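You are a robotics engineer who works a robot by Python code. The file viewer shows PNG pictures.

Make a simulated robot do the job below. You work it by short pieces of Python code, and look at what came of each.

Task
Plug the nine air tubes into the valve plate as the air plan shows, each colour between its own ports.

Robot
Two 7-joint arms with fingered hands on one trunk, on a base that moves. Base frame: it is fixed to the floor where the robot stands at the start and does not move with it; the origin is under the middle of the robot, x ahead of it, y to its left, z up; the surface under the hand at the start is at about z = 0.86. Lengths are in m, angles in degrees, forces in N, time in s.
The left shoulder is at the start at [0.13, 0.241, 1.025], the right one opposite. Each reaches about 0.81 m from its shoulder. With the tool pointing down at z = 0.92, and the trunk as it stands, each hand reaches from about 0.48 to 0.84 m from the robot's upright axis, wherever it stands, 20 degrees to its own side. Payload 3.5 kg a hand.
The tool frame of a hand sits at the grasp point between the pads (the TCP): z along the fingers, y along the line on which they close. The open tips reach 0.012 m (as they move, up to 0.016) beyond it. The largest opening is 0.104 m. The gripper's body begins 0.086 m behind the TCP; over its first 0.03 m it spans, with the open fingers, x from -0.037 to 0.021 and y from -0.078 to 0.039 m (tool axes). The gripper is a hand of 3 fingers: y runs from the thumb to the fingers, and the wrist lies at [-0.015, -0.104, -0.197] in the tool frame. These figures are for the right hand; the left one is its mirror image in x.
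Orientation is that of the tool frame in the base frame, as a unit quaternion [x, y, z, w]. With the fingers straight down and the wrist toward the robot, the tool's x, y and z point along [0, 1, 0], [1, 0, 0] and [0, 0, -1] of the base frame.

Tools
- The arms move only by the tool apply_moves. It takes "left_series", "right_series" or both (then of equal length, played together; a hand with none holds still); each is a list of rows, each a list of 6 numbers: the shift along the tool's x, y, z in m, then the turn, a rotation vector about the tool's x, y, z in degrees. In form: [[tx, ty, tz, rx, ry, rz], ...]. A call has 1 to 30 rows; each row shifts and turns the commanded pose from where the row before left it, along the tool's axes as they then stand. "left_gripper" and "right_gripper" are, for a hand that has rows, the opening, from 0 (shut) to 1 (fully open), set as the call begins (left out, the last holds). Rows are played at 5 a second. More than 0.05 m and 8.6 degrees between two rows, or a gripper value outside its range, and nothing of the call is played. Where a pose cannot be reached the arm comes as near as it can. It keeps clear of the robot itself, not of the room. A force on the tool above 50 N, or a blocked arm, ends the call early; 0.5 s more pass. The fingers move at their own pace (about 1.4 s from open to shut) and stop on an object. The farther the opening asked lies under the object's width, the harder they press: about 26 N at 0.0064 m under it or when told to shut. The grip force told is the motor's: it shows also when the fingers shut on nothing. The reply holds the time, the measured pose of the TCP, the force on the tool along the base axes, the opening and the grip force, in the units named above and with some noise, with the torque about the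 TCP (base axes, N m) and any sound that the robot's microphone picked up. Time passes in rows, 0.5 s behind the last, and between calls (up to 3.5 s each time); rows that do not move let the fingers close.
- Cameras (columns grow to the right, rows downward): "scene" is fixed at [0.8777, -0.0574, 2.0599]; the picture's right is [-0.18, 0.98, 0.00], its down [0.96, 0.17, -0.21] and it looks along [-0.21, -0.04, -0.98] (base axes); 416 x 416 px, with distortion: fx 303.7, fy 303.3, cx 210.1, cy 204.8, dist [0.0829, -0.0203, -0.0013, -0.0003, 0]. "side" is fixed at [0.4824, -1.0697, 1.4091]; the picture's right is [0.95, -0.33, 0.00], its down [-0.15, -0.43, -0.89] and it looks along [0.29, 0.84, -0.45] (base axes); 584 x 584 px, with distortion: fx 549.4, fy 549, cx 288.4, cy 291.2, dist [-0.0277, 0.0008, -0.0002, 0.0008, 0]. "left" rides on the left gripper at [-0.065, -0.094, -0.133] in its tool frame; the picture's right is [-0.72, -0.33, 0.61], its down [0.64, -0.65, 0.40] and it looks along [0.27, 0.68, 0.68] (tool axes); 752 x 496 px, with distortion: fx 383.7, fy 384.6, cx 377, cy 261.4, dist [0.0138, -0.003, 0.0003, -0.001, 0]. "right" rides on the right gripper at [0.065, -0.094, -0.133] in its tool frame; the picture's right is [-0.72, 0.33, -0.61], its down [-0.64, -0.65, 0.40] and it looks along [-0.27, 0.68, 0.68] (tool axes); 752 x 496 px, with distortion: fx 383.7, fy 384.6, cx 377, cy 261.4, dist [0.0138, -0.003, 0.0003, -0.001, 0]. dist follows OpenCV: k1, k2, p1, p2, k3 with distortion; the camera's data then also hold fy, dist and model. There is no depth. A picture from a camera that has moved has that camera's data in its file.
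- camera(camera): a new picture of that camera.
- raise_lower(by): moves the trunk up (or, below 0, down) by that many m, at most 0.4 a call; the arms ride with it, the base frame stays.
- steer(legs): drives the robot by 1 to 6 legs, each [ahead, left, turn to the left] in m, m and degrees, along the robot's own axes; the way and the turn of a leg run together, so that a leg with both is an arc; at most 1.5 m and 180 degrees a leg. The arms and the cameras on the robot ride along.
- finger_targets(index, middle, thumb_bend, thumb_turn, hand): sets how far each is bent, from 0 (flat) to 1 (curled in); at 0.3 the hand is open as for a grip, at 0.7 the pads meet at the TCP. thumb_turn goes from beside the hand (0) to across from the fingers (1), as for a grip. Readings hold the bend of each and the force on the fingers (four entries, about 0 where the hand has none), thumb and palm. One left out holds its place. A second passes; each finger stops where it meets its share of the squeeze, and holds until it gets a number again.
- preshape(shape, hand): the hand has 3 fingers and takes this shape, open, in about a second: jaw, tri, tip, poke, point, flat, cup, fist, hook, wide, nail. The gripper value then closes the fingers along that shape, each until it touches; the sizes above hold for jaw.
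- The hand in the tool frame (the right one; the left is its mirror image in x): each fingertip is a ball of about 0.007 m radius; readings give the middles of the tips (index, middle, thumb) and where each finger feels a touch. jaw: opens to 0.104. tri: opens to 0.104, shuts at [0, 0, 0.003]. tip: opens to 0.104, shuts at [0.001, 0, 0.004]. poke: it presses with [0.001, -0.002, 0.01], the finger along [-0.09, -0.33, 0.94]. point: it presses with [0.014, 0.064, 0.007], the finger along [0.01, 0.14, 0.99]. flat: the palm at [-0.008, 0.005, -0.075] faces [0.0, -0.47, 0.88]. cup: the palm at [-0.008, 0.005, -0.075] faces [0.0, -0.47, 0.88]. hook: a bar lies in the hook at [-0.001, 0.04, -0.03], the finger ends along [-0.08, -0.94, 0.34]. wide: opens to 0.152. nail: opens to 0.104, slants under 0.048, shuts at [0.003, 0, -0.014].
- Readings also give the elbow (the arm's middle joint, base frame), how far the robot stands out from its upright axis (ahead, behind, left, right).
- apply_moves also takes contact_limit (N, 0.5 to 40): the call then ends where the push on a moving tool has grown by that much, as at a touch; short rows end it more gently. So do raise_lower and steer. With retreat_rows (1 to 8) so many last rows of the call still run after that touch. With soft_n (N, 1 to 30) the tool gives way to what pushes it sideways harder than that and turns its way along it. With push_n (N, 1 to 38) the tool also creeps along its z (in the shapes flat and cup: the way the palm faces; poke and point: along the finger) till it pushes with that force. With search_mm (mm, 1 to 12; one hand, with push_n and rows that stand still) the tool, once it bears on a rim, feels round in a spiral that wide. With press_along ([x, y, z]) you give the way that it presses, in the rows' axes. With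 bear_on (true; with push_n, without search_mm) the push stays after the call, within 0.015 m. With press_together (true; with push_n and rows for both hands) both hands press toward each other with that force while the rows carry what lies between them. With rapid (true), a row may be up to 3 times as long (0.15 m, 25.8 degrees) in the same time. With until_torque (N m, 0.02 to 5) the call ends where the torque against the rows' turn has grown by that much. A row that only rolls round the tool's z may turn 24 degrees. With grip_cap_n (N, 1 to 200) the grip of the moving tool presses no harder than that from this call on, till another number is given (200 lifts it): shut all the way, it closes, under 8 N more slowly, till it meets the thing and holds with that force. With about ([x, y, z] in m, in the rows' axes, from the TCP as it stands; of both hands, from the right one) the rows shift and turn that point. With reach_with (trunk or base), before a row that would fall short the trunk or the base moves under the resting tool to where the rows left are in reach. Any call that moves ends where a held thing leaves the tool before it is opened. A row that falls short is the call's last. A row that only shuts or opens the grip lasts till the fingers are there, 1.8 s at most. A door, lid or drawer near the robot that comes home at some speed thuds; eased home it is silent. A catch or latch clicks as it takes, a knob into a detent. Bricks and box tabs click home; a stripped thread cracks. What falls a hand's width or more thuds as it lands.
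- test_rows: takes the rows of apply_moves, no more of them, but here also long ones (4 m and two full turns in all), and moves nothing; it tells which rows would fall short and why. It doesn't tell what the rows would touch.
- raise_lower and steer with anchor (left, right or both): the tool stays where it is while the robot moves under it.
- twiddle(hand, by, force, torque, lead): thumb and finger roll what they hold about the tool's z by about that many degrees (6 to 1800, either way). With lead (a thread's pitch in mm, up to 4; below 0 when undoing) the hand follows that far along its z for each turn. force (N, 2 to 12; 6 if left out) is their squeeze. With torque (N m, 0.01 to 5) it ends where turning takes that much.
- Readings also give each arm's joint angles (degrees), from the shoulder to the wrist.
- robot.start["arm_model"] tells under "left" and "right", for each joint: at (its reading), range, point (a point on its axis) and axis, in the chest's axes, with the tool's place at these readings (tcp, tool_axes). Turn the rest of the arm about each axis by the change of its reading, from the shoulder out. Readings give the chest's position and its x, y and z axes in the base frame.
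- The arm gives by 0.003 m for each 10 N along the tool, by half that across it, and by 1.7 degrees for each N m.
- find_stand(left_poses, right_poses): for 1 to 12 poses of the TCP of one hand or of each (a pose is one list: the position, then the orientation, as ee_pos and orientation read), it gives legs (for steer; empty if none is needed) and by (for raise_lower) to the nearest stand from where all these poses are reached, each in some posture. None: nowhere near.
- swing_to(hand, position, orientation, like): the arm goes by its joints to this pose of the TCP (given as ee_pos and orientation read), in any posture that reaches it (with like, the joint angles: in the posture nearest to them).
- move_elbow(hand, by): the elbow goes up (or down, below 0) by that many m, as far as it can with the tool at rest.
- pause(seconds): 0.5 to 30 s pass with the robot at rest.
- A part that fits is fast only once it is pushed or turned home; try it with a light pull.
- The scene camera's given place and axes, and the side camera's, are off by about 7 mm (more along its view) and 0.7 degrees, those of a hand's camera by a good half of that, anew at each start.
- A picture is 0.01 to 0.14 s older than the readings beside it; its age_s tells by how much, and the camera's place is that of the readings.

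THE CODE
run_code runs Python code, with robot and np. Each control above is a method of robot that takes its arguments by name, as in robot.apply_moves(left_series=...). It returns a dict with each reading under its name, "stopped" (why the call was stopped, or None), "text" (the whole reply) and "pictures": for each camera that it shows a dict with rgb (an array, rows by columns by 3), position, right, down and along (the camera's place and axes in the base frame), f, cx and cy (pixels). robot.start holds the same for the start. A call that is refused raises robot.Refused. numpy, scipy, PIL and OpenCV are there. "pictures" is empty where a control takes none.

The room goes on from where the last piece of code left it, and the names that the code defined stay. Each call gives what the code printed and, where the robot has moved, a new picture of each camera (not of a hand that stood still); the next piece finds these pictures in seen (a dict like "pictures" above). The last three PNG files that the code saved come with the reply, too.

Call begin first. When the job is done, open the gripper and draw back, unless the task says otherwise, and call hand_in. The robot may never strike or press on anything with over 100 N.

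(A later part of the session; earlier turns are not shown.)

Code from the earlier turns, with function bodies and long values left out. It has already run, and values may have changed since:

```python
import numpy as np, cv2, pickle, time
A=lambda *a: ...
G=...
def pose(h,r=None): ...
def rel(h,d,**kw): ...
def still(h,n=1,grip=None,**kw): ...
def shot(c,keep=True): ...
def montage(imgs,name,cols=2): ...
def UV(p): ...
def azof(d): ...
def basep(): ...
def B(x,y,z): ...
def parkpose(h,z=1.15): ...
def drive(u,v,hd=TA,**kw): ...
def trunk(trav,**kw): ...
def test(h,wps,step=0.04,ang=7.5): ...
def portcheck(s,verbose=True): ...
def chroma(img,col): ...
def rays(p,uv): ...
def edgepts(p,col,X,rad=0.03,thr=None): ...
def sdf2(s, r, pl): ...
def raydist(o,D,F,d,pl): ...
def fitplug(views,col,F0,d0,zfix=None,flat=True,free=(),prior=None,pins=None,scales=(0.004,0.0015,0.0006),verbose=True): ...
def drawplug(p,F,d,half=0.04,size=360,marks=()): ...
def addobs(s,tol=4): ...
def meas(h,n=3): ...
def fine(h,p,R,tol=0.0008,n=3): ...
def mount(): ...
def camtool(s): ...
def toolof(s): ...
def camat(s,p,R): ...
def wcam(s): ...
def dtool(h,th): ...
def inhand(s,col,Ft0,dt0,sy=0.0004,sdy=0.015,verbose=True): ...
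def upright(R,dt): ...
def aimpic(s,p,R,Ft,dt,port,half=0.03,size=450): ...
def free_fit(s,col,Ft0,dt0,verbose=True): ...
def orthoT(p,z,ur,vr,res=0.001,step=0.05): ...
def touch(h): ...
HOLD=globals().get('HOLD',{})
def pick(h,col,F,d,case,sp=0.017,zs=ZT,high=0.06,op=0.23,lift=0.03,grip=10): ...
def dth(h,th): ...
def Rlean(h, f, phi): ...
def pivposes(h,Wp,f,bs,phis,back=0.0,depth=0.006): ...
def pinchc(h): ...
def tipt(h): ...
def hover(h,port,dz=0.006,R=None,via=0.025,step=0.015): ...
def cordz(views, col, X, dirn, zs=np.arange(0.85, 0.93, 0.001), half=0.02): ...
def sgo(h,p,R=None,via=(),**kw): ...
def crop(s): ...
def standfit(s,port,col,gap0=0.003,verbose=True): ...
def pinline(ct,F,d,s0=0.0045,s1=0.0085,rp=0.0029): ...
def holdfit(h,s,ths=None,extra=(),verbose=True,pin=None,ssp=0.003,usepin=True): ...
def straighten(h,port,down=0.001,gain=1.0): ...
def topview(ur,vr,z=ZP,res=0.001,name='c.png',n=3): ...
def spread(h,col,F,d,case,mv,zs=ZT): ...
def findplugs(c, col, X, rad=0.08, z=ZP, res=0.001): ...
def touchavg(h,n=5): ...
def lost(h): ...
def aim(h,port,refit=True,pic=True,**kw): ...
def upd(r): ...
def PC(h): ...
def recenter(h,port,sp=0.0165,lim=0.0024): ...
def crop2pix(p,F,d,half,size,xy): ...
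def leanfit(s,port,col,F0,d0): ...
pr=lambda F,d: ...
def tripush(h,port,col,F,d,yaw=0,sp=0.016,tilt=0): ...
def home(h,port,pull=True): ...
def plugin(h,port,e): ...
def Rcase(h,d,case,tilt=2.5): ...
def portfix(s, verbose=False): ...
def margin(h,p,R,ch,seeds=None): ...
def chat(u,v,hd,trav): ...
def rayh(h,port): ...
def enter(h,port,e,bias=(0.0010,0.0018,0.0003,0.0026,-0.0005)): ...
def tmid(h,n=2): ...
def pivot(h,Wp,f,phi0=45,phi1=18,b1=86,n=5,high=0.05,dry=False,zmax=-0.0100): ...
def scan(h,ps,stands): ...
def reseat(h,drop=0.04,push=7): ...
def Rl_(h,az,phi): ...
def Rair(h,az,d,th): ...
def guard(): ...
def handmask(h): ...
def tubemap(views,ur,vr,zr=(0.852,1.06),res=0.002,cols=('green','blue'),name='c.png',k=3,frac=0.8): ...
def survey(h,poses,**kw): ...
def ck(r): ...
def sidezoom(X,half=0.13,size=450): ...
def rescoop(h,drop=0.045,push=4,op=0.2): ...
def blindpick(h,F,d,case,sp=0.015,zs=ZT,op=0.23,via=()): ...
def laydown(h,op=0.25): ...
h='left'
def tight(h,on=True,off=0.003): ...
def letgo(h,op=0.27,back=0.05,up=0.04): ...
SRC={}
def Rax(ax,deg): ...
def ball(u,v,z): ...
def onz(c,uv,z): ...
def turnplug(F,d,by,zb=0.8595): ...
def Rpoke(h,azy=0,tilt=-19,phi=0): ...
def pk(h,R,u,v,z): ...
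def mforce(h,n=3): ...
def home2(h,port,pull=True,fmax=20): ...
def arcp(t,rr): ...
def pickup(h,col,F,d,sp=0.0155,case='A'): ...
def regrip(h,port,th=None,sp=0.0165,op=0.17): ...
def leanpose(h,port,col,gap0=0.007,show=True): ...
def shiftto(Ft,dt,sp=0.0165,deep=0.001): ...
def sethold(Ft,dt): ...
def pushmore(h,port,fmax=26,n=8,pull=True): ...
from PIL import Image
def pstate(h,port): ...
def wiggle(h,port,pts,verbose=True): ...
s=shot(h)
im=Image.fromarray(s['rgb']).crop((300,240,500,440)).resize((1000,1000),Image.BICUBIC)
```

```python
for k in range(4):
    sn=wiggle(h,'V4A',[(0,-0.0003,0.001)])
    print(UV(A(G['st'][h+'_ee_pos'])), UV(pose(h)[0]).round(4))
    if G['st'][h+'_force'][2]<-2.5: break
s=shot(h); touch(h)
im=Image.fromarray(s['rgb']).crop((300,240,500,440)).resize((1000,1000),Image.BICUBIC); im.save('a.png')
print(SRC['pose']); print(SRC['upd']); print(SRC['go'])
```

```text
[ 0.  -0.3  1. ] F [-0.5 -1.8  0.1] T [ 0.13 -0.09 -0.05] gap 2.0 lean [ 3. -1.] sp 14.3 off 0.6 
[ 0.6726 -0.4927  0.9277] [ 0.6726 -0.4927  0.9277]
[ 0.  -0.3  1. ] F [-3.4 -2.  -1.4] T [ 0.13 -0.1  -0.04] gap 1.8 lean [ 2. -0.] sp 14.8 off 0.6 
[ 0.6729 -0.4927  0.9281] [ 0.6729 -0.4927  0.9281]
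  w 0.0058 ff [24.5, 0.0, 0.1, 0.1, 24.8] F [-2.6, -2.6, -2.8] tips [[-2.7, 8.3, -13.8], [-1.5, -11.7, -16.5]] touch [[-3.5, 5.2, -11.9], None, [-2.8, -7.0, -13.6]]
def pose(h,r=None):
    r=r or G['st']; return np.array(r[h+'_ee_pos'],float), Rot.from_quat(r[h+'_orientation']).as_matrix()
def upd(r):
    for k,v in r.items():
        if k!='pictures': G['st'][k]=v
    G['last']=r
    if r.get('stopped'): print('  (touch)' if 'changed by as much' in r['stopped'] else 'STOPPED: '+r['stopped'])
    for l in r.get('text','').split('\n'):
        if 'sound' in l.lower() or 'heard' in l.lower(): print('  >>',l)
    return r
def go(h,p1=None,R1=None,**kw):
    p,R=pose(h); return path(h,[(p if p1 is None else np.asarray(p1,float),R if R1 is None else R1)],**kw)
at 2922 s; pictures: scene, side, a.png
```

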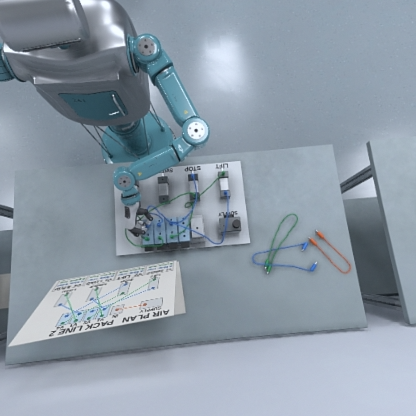

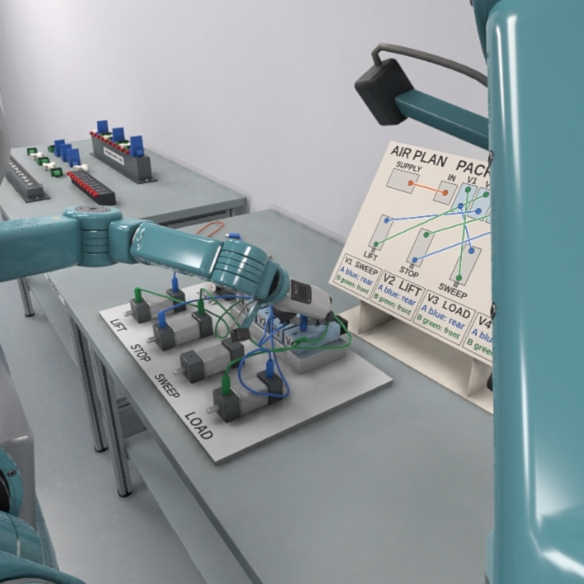

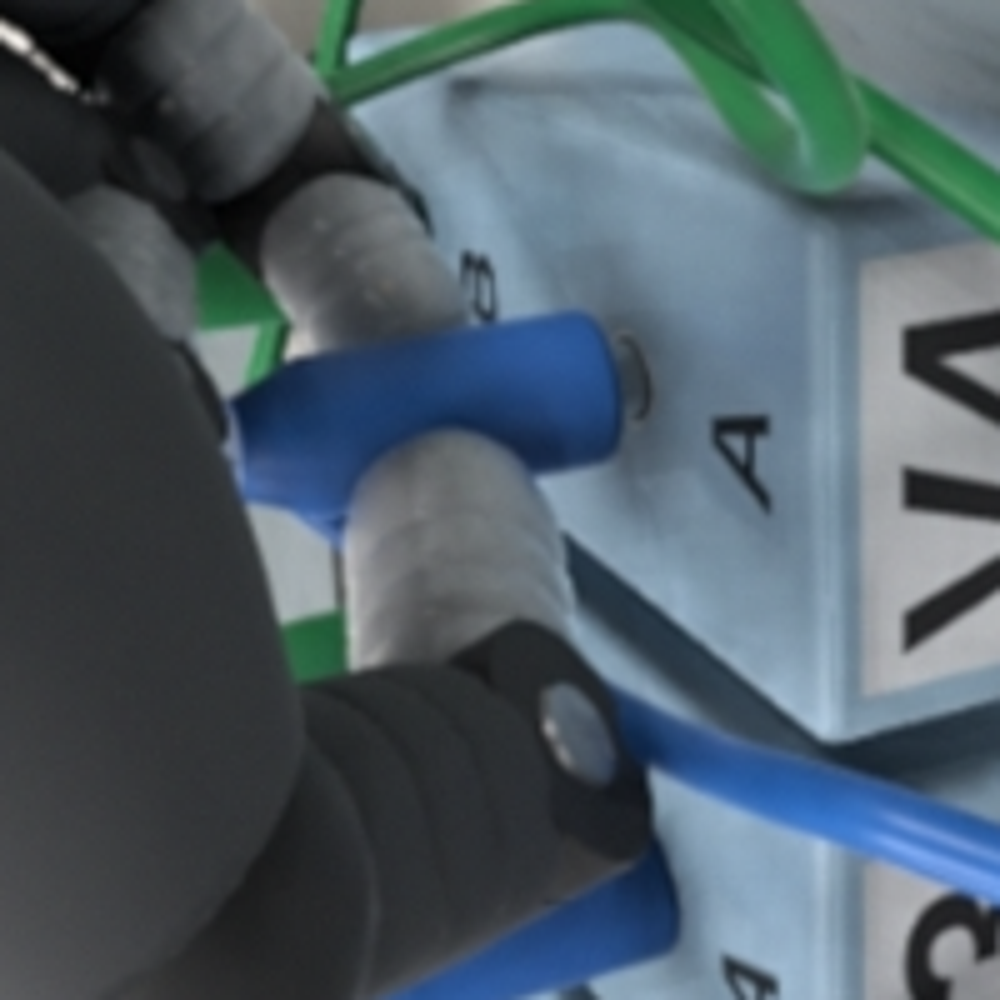

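```python
ims=[]
for k in range(6):
    f=UV(A(G['st'][h+'_mean force']))
    sn=wiggle(h,'V4A',[(np.clip(f[0]*0.0003,-0.001,0.001),np.clip(f[1]*0.0003,-0.001,0.001),0.001)])
    print(UV(A(G['st'][h+'_ee_pos'])))
    s=shot(h); ims.append(np.array(Image.fromarray(s['rgb']).crop((350,270,470,370)).resize((480,400),Image.BICUBIC)))
    if G['st'][h+'_mean force'][2]<-7 or G['st'][h+'_ee_pos'][2]>0.9315: break
touch(h); montage(ims,'a.png',3)
```

```text
[-1.  -0.6  1. ] F [-2.2 -1.9 -2.2] T [ 0.11 -0.12 -0.01] gap 2.8 lean [ 2. -1.] sp 14.9 off 0.7 
[ 0.6725 -0.4938  0.9288]
[-0.7 -0.6  1. ] F [ 1.8 -0.1  1.1] T [-0.06 -0.    0.06] gap 8.6 lean [2. 2.] sp 14.8 off 1.4 
[ 0.6726 -0.4939  0.935 ]
  w 0.0057 ff [14.9, 0.1, 0.0, 0.0, 11.6] F [4.1, 1.1, 2.4] tips [[-6.2, 9.9, -11.7], [-1.5, -11.7, -16.5]] touch [[-7.3, 5.8, -10.2], None, [-3.0, -7.4, -13.7]]
at 2924 s; pictures: scene, left, side, a.png
```

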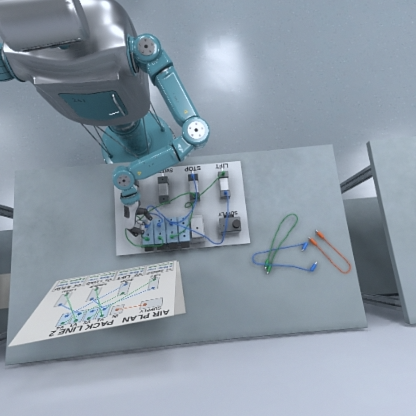

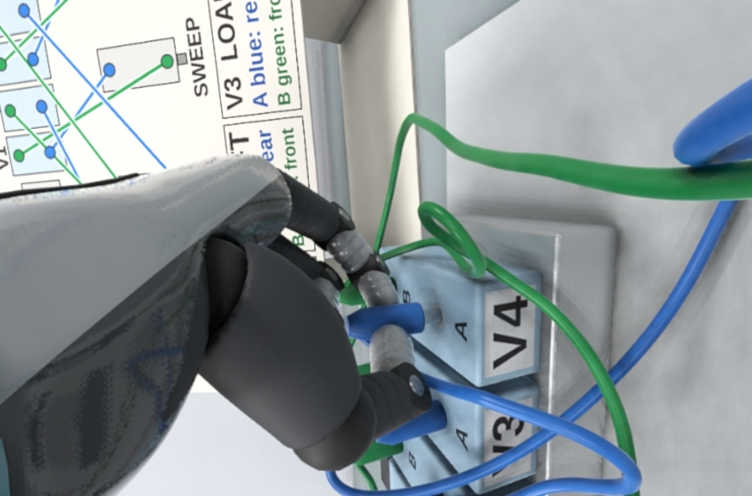

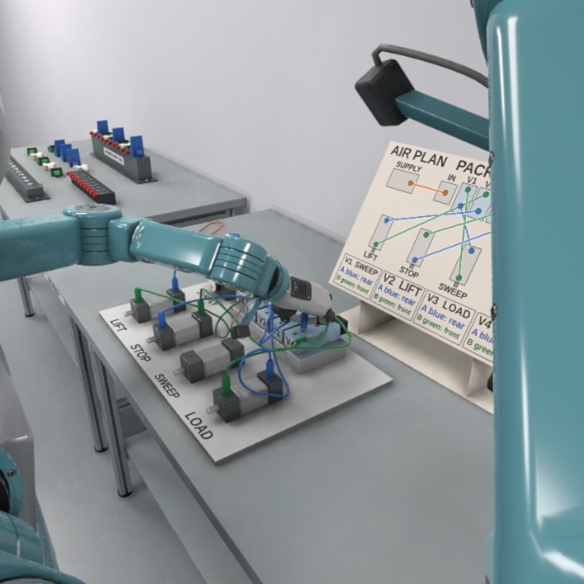

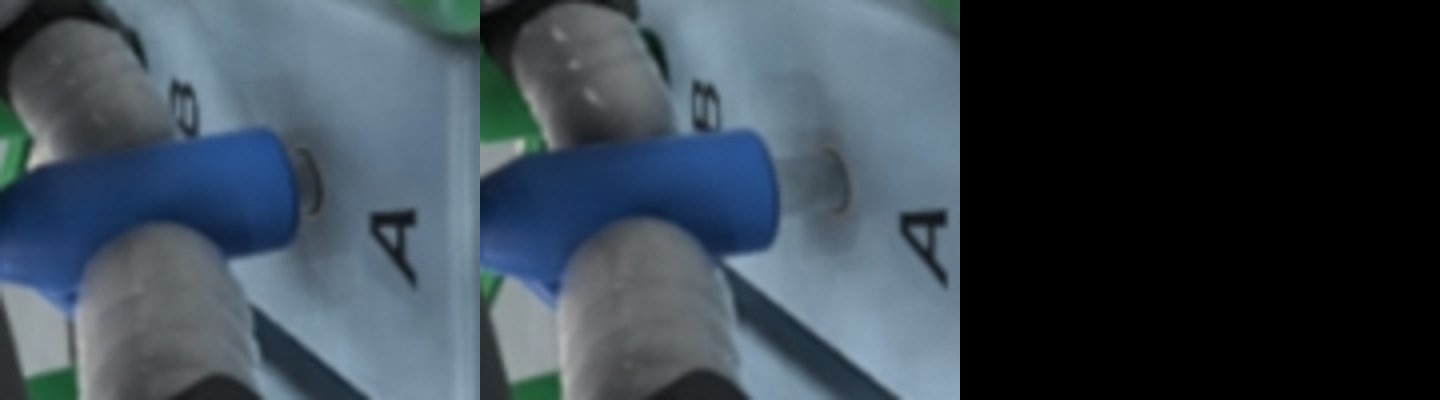

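```python
r=still(h,4,grip=0.0,grip_cap_n=200); touch(h); print(r[h+'_mean force'], r[h+'_wrist_torque'], r[h+'_bend'])
e=aim(h,'V4A')
s=shot(h); im=Image.fromarray(s['rgb']).crop((300,200,500,400)).resize((1000,1000),Image.BICUBIC); im.save('b.png')
```

```text
w 0.0056 ff [14.2, 0.1, 0.0, 0.0, 13.1] F [1.9, 0.6, 1.5] tips [[-3.5, 10.6, -13.0], [-1.5, -11.7, -16.5]] touch [[-3.6, 6.2, -12.7], None, [-1.9, -6.8, -14.9]]
[1.69, 0.47, 1.8] [0.0, -0.03, -0.01] [0.74, 1.0, 0.5, 1.0]
  tip-port [ 0.4  1.2 -3.6] lean [2.3 0.8] th 51 sp 14.3 off 0.6 ports 0 False Fz 1.5
at 2926 s; pictures: scene, side, a.png, b.png
```

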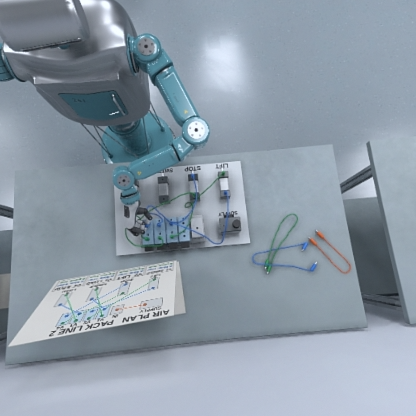

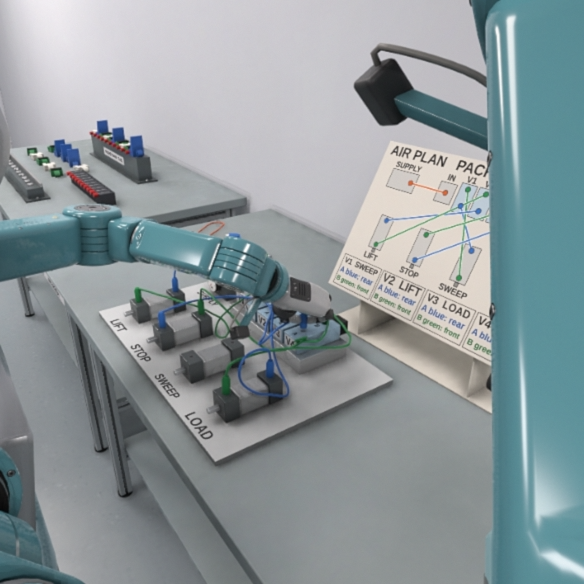

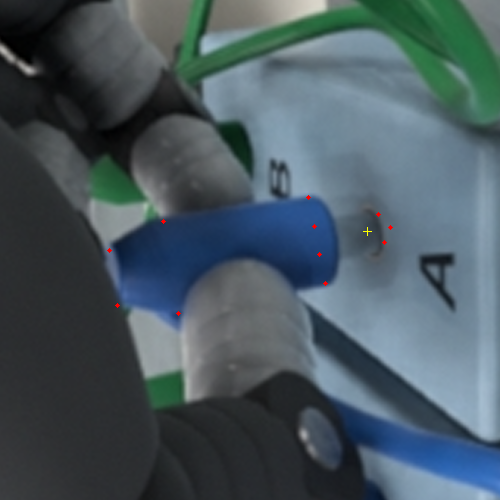

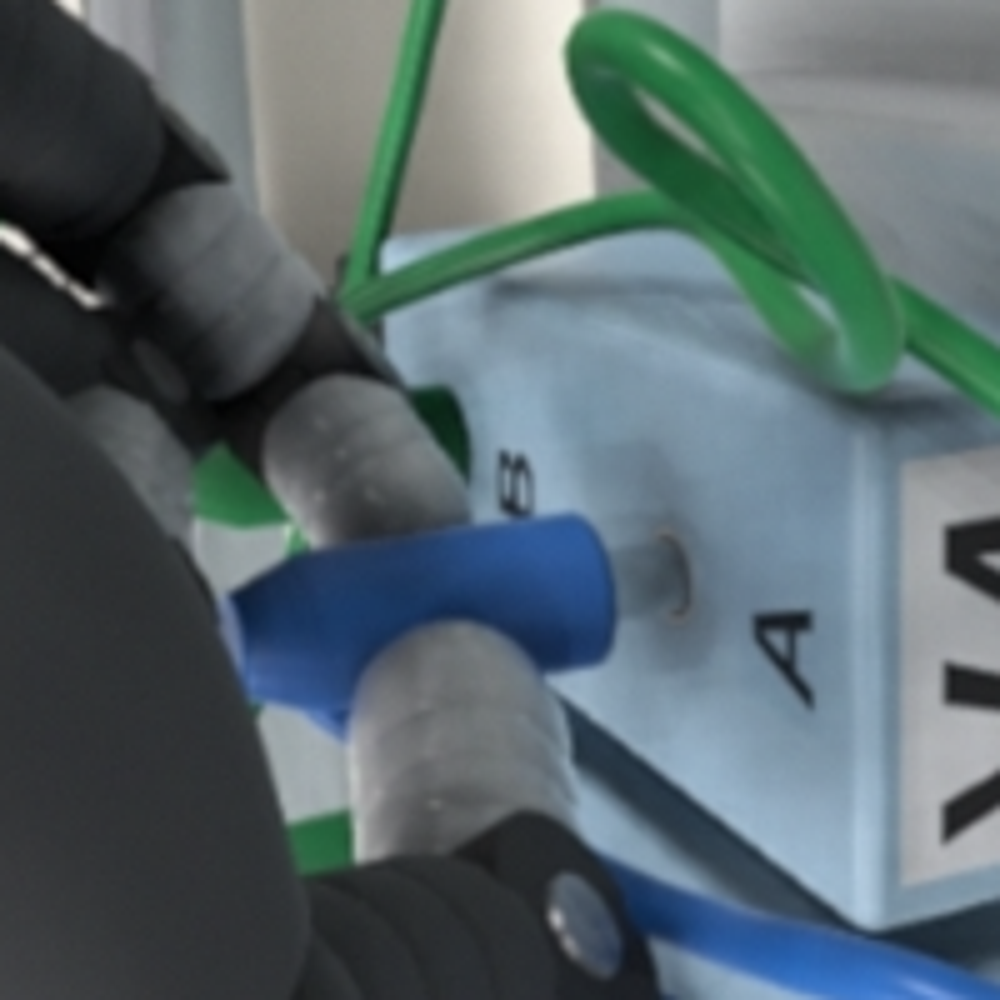

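```python
ims=[]; sn=False
for k in range(14):
    f=UV(A(G['st'][h+'_mean force']))
    sn=wiggle(h,'V4A',[(np.clip(f[0]*0.00015,-0.0005,0.0005),np.clip(f[1]*0.00015,-0.0005,0.0005),-0.0013)])
    print('    ',UV(A(G['st'][h+'_ee_pos'])),G['st'][h+'_finger forces'][::4],(A(G['st'][h+'_fingertips'])[::2]*1000).round(1).tolist())
    ims.append(G['pspic'])
    if sn or G['st'][h+'_mean force'][2]>15 or HOLD[h]['sp']<0.009 or lost(h): break
touch(h); montage(ims[-3:],'a.png',3)
```

```text
[ 0.3  0.  -1.3] F [ 1.7 -0.9  2. ] T [-0.02 -0.    0.01] gap 8.0 lean [4. 3.] sp 13.8 off 0.9 
     [ 0.6706 -0.495   0.9335] [19.2, 16.6] [[-4.1, 10.2, -12.0], [-2.0, -10.9, -16.4]]
[ 0.3 -0.1 -1.3] F [ 1.1 -1.2  3.4] T [-0.05 -0.02  0.05] gap 7.2 lean [2. 2.] sp 13.3 off 0.6 
     [ 0.6722 -0.4958  0.9314] [25.3, 23.9] [[-3.5, 9.7, -13.3], [-0.8, -11.1, -15.4]]
[ 0.2 -0.2 -1.3] F [ 0.5 -0.9  4.5] T [-0.04 -0.01  0.02] gap 7.1 lean [1. 2.] sp 13.2 off 0.6 
     [ 0.6723 -0.496   0.9312] [25.3, 24.2] [[-3.5, 9.7, -13.3], [-0.8, -11.1, -15.4]]
[ 0.1 -0.1 -1.3] F [ 0.4 -0.3  4.8] T [-0.06  0.03  0.03] gap 6.4 lean [4. 3.] sp 13.1 off 0.7 
     [ 0.6713 -0.4956  0.9314] [25.2, 24.5] [[-3.5, 9.7, -13.3], [0.0, -10.7, -15.7]]
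[ 0.1 -0.  -1.3] F [ 0.2 -0.2  5.8] T [-0.03  0.03 -0.02] gap 6.3 lean [3. 3.] sp 12.9 off 0.6 
     [ 0.6713 -0.4957  0.9311] [25.3, 24.8] [[-3.5, 9.7, -13.3], [0.0, -10.7, -15.7]]
[ 0.  -0.  -1.3] F [0.5 0.3 7.6] T [-0.07  0.03  0.  ] gap 6.3 lean [5. 4.] sp 12.7 off 0.5 
     [ 0.6715 -0.4951  0.93  ] [25.6, 25.4] [[-3.5, 9.7, -13.3], [0.0, -10.7, -15.7]]
[ 0.1  0.  -1.3] F [ 0.2 -0.4  8.9] T [-0.06  0.03 -0.01] gap 6.3 lean [2. 3.] sp 12.2 off 0.6 
     [ 0.6715 -0.4949  0.9296] [26.1, 26.1] [[-3.5, 9.7, -13.3], [0.0, -10.7, -15.7]]
[ 0.  -0.1 -1.3] F [-2.2  1.2 11.2] T [-0.08  0.08  0.03] gap 5.3 lean [3. 4.] sp 12.1 off 0.3 
     [ 0.6717 -0.4957  0.93  ] [25.6, 28.6] [[-3.5, 9.7, -13.3], [0.9, -12.0, -15.6]]
[-0.3  0.2 -1.3] F [-0.7  1.3 13.1] T [-0.11  0.07 -0.01] gap 6.7 lean [2. 4.] sp 11.7 off 0.2 
     [ 0.6715 -0.4958  0.9297] [26.4, 28.4] [[-3.5, 9.7, -13.3], [0.9, -12.0, -15.6]]
[-0.1  0.2 -1.3] F [-0.5  0.5 14.4] T [-0.12  0.04  0.01] gap 5.7 lean [1. 3.] sp 11.4 off 0.3 
     [ 0.6717 -0.4962  0.9287] [27.1, 28.8] [[-3.5, 9.7, -13.3], [0.9, -12.0, -15.6]]
[-0.1  0.1 -1.3] F [-0.4  0.7 16. ] T [-0.13  0.07  0.01] gap 5.6 lean [1. 3.] sp 11.2 off 0.2 
     [ 0.6717 -0.4963  0.9283] [27.4, 29.4] [[-3.5, 9.7, -13.3], [0.9, -12.0, -15.6]]
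  w 0.0062 ff [27.4, 0.0, 0.0, 0.0, 29.4] F [-0.9, 0.7, 16.2] tips [[-3.5, 9.7, -13.3], [0.9, -12.0, -15.6]] touch [[-4.3, 6.1, -10.9], None, [-1.6, -5.5, -11.5]]
at 2936 s; pictures: scene, left, side, a.png
```

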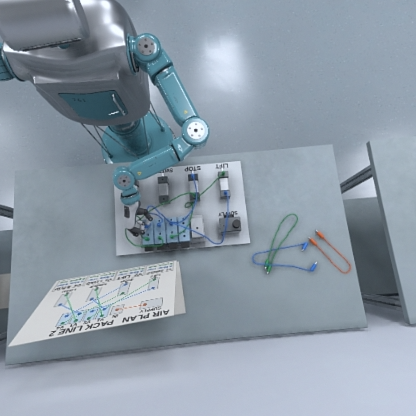

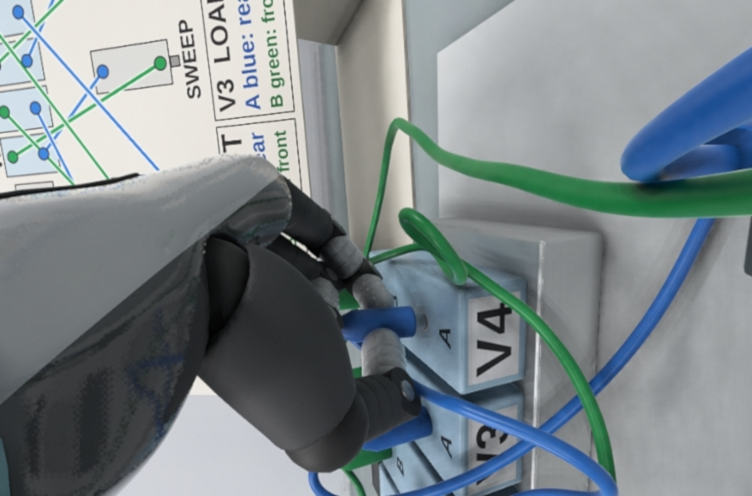

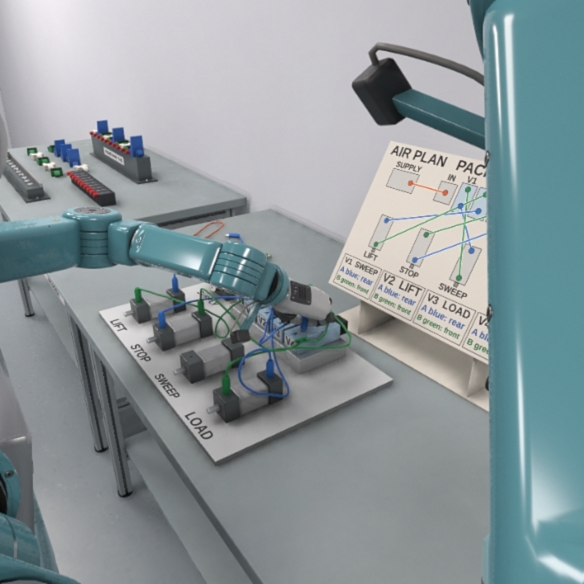

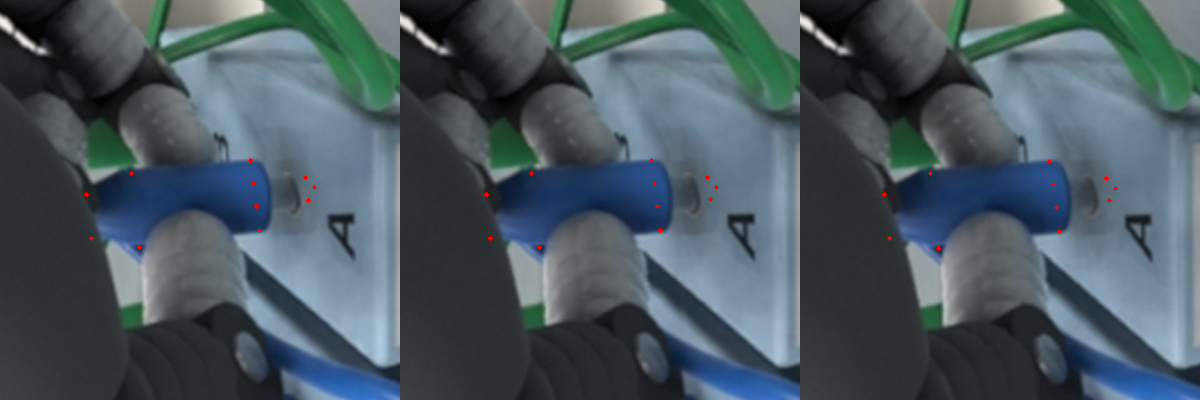

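```python
y=UV(pose(h)[1][:,1])[:2]; print(y)
ims=[]
for k in range(5):
    sn=wiggle(h,'V4A',[(-y[0]*0.0008,-y[1]*0.0008,0)])
    print('    ',UV(A(G['st'][h+'_ee_pos'])),G['st'][h+'_finger forces'][::4],(A(G['st'][h+'_fingertips'])[::2]*1000).round(1).tolist())
    ims.append(G['pspic'])
    if sn or G['st'][h+'_mean force'][2]<11 or HOLD[h]['sp']<0.009 or lost(h): break
touch(h); montage(ims[-3:],'a.png',3)
```

```text
[ 0.8515 -0.5244]
[-0.7  0.4  0. ] F [ 1.6 -0.1 15.6] T [-0.12  0.06  0.01] gap 5.6 lean [0. 3.] sp 11.0 off 0.3 
     [ 0.671  -0.4969  0.9278] [28.2, 28.3] [[-3.5, 9.7, -13.3], [2.5, -11.0, -15.4]]
[-0.7  0.4  0. ] F [ 1.4 -0.1 15.3] T [-0.16  0.02  0.01] gap 5.5 lean [1. 3.] sp 11.0 off 0.3 
     [ 0.671  -0.4969  0.9277] [28.2, 28.2] [[-3.5, 9.7, -13.3], [2.5, -11.0, -15.4]]
[-0.7  0.4  0. ] F [ 4.2 -2.1 13.3] T [-0.16  0.01  0.03] gap 5.2 lean [0. 2.] sp 11.1 off 0.4 
     [ 0.6707 -0.4967  0.9274] [29.4, 25.9] [[-3.5, 9.7, -13.3], [0.9, -11.2, -16.4]]
[-0.7  0.4  0. ] F [ 6.4 -2.5 12.9] T [-0.17 -0.02  0.06] gap 4.2 lean [3. 3.] sp 11.1 off 0.7 
     [ 0.6712 -0.4954  0.926 ] [30.2, 23.8] [[-3.5, 9.7, -13.3], [0.9, -11.2, -16.4]]
[-0.7  0.4  0. ] F [ 7.1 -4.3 12.6] T [-0.16 -0.03  0.11] gap 4.0 lean [2. 2.] sp 11.0 off 0.9 
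     [ 0.671  -0.495   0.9256] [30.7, 23.5] [[-2.6, 11.0, -13.3], [0.7, -9.8, -15.2]]
  w 0.0065 ff [30.7, 0.0, 0.0, 0.0, 23.5] F [8.6, -1.3, 12.7] tips [[-2.6, 11.0, -13.3], [0.7, -9.8, -15.2]] touch [[-5.1, 6.7, -10.0], None, [-0.9, -6.9, -13.5]]
at 2941 s; pictures: scene, side, a.png
```

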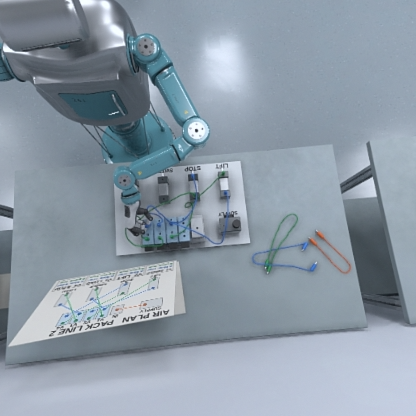

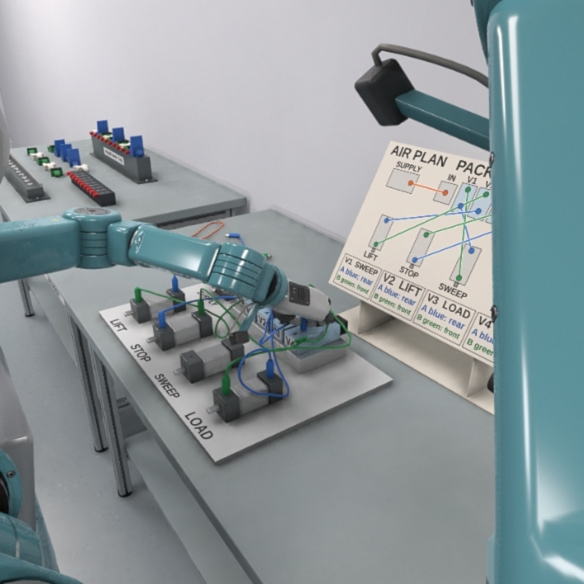

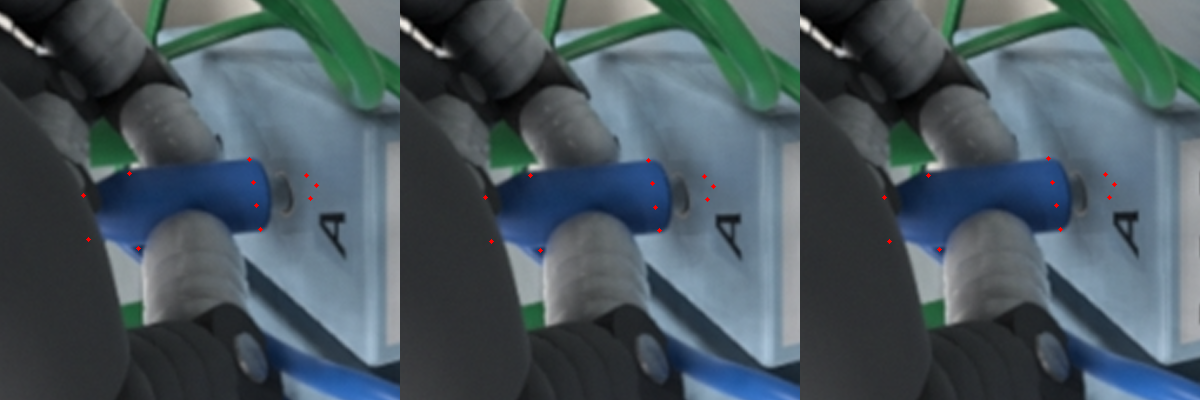

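```python
ims=[]
for k in range(7):
    sn=wiggle(h,'V4A',[(0,0,-0.0013)])
    print('    ',UV(A(G['st'][h+'_ee_pos'])),G['st'][h+'_finger forces'][:5],(A(G['st'][h+'_fingertips'])[::2]*1000).round(1).tolist())
    ims.append(G['pspic'])
    if sn or G['st'][h+'_mean force'][2]>20 or HOLD[h]['sp']<0.009 or lost(h): break
touch(h); montage(ims[-3:],'a.png',3)
```

```text
>> heard: snap
[ 0.   0.  -1.3] F [ 7.4 -3.4  9.7] T [-0.13 -0.01  0.1 ] gap 1.8 lean [3. 1.] sp 11.2 off 1.0 SNAP
     [ 0.6696 -0.4954  0.9243] [30.5, 0.0, 0.0, 0.1, 23.2] [[-2.6, 11.0, -13.3], [0.7, -9.8, -15.2]]
  w 0.0065 ff [30.5, 0.0, 0.0, 0.1, 23.2] F [7.6, -0.9, 9.1] tips [[-2.6, 11.0, -13.3], [0.7, -9.8, -15.2]] touch [[-5.5, 6.9, -10.4], None, [-1.3, -5.8, -14.2]]
at 2942 s; pictures: scene, left, side, a.png
```

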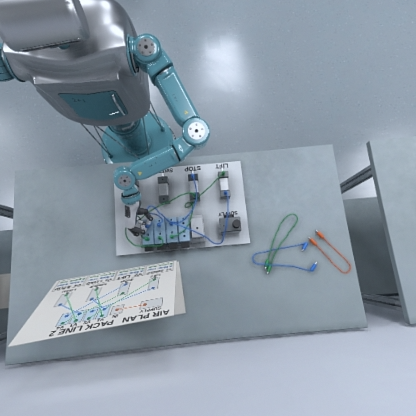

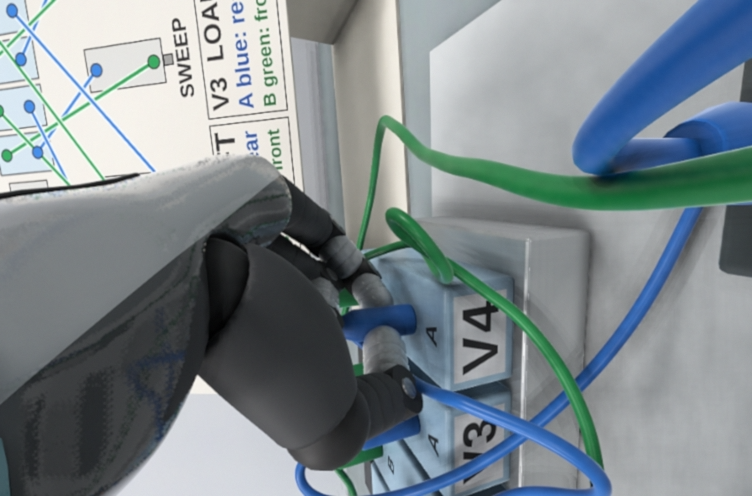

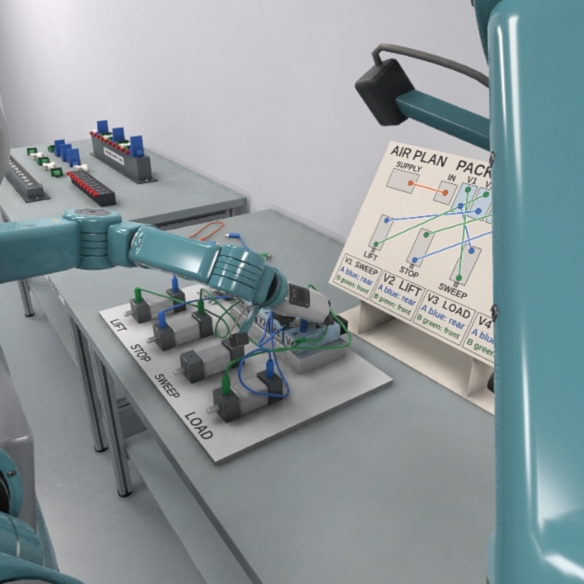

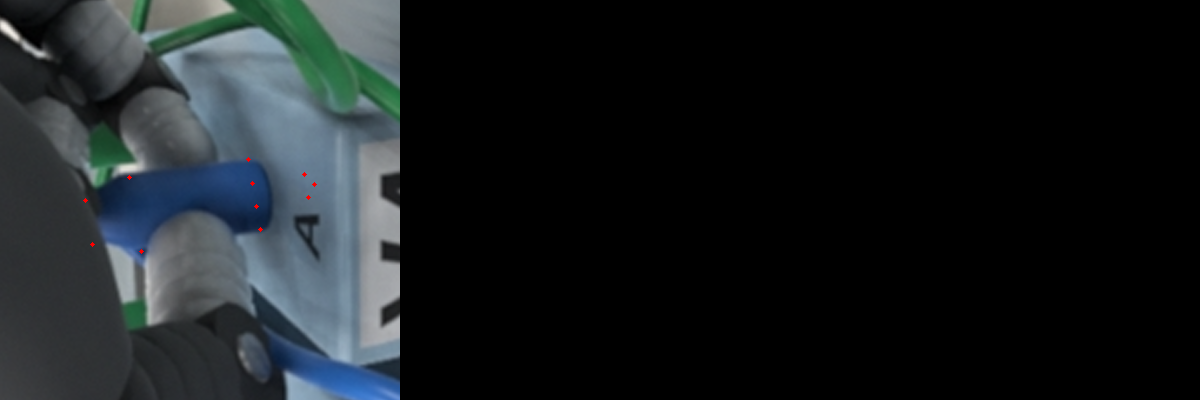

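```python
G['snapped']['V4A']=True
for k in range(3):
    wiggle(h,'V4A',[(0,0,-0.0013)])
    if G['st'][h+'_mean force'][2]>13: break
# unload
for k in range(12):
    f=UV(A(G['st'][h+'_mean force']))
    wiggle(h,'V4A',[(np.clip(f[0]*0.0002,-0.001,0.001),np.clip(f[1]*0.0002,-0.001,0.001),0.002 if f[2]>2 else 0.0012)],verbose=k>5)
    if G['st'][h+'_mean force'][2]<-2.3: break
print(G['st'][h+'_mean force'])
s=shot(h); standfit(s,'V4A','blue',0.0)
im=Image.fromarray(s['rgb']).crop((300,240,500,440)).resize((700,700),Image.BICUBIC); im.save('a.png')
```

```text
[ 0.   0.  -1.3] F [ 6.  -3.1 11.5] T [-0.12 -0.01  0.06] gap 1.6 lean [4. 2.] sp 11.1 off 1.0 
[ 0.   0.  -1.3] F [ 5.1 -2.3 13.6] T [-0.17 -0.01  0.07] gap 1.5 lean [5. 2.] sp 11.1 off 0.9 
[ 0.  -0.2  1.2] F [-0.2 -0.8 -4.6] T [ 0.03 -0.04 -0.03] gap -0.4 lean [4. 2.] sp 14.0 off 0.8 
[0.03, -0.83, -4.6]
  standing: gap -0.5 mm xy [0.1 0. ] lean [0.2 0.2]
at 2950 s; pictures: scene, side, a.png
```

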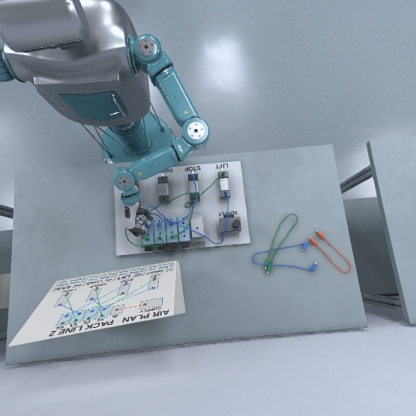

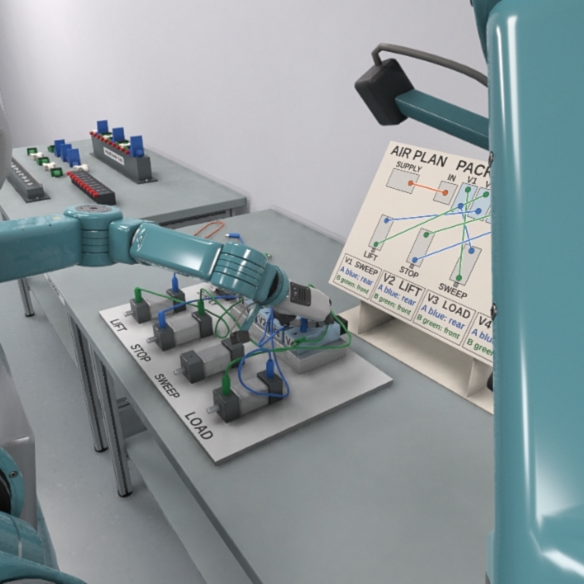

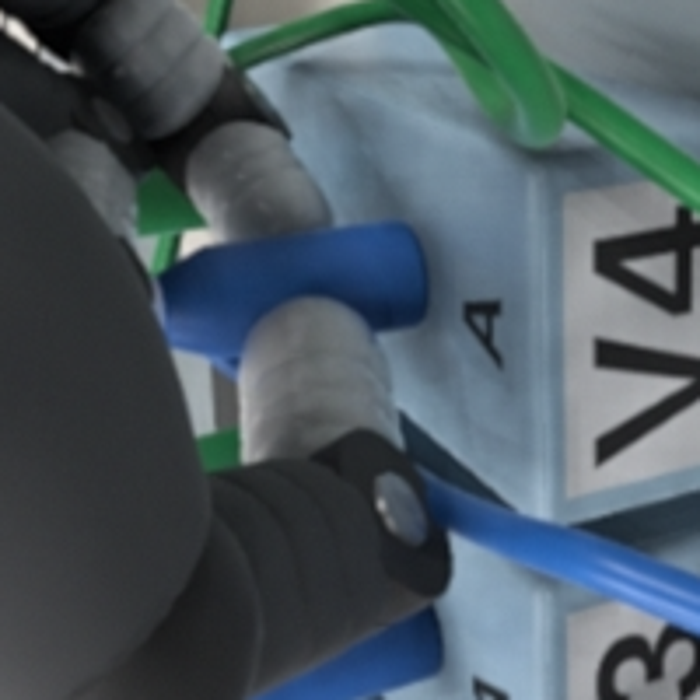

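```python
rel(h,(0,0,-0.0015),step=0.002); tight(h,False)
still(h,3,grip=0.22); touch(h); ims=[]
for k in range(3):
    r=rel(h,(0,0,0.02),step=0.005,contact_limit=2.5); s=shot(h); ims.append(s['rgb']); print(r[h+'_force'])
    if r['stopped']: break
HOLD.pop(h,None); montage(ims,'a.png',2)
```

```text
w 0.0244 ff [0.0, 1.4, 0.0, 0.0, 0.0] F [2.4, -2.2, 2.9] tips [[-2.6, 19.6, -13.9], [-2.8, -20.6, -14.9]] touch [None, [6.5, 0.3, -23.4], None]
[0.2, 1.5, 0.1]
[-0.4, 0.0, -0.8]
[0.1, -0.1, 0.3]
at 2956 s; pictures: scene, left, side, a.png
```

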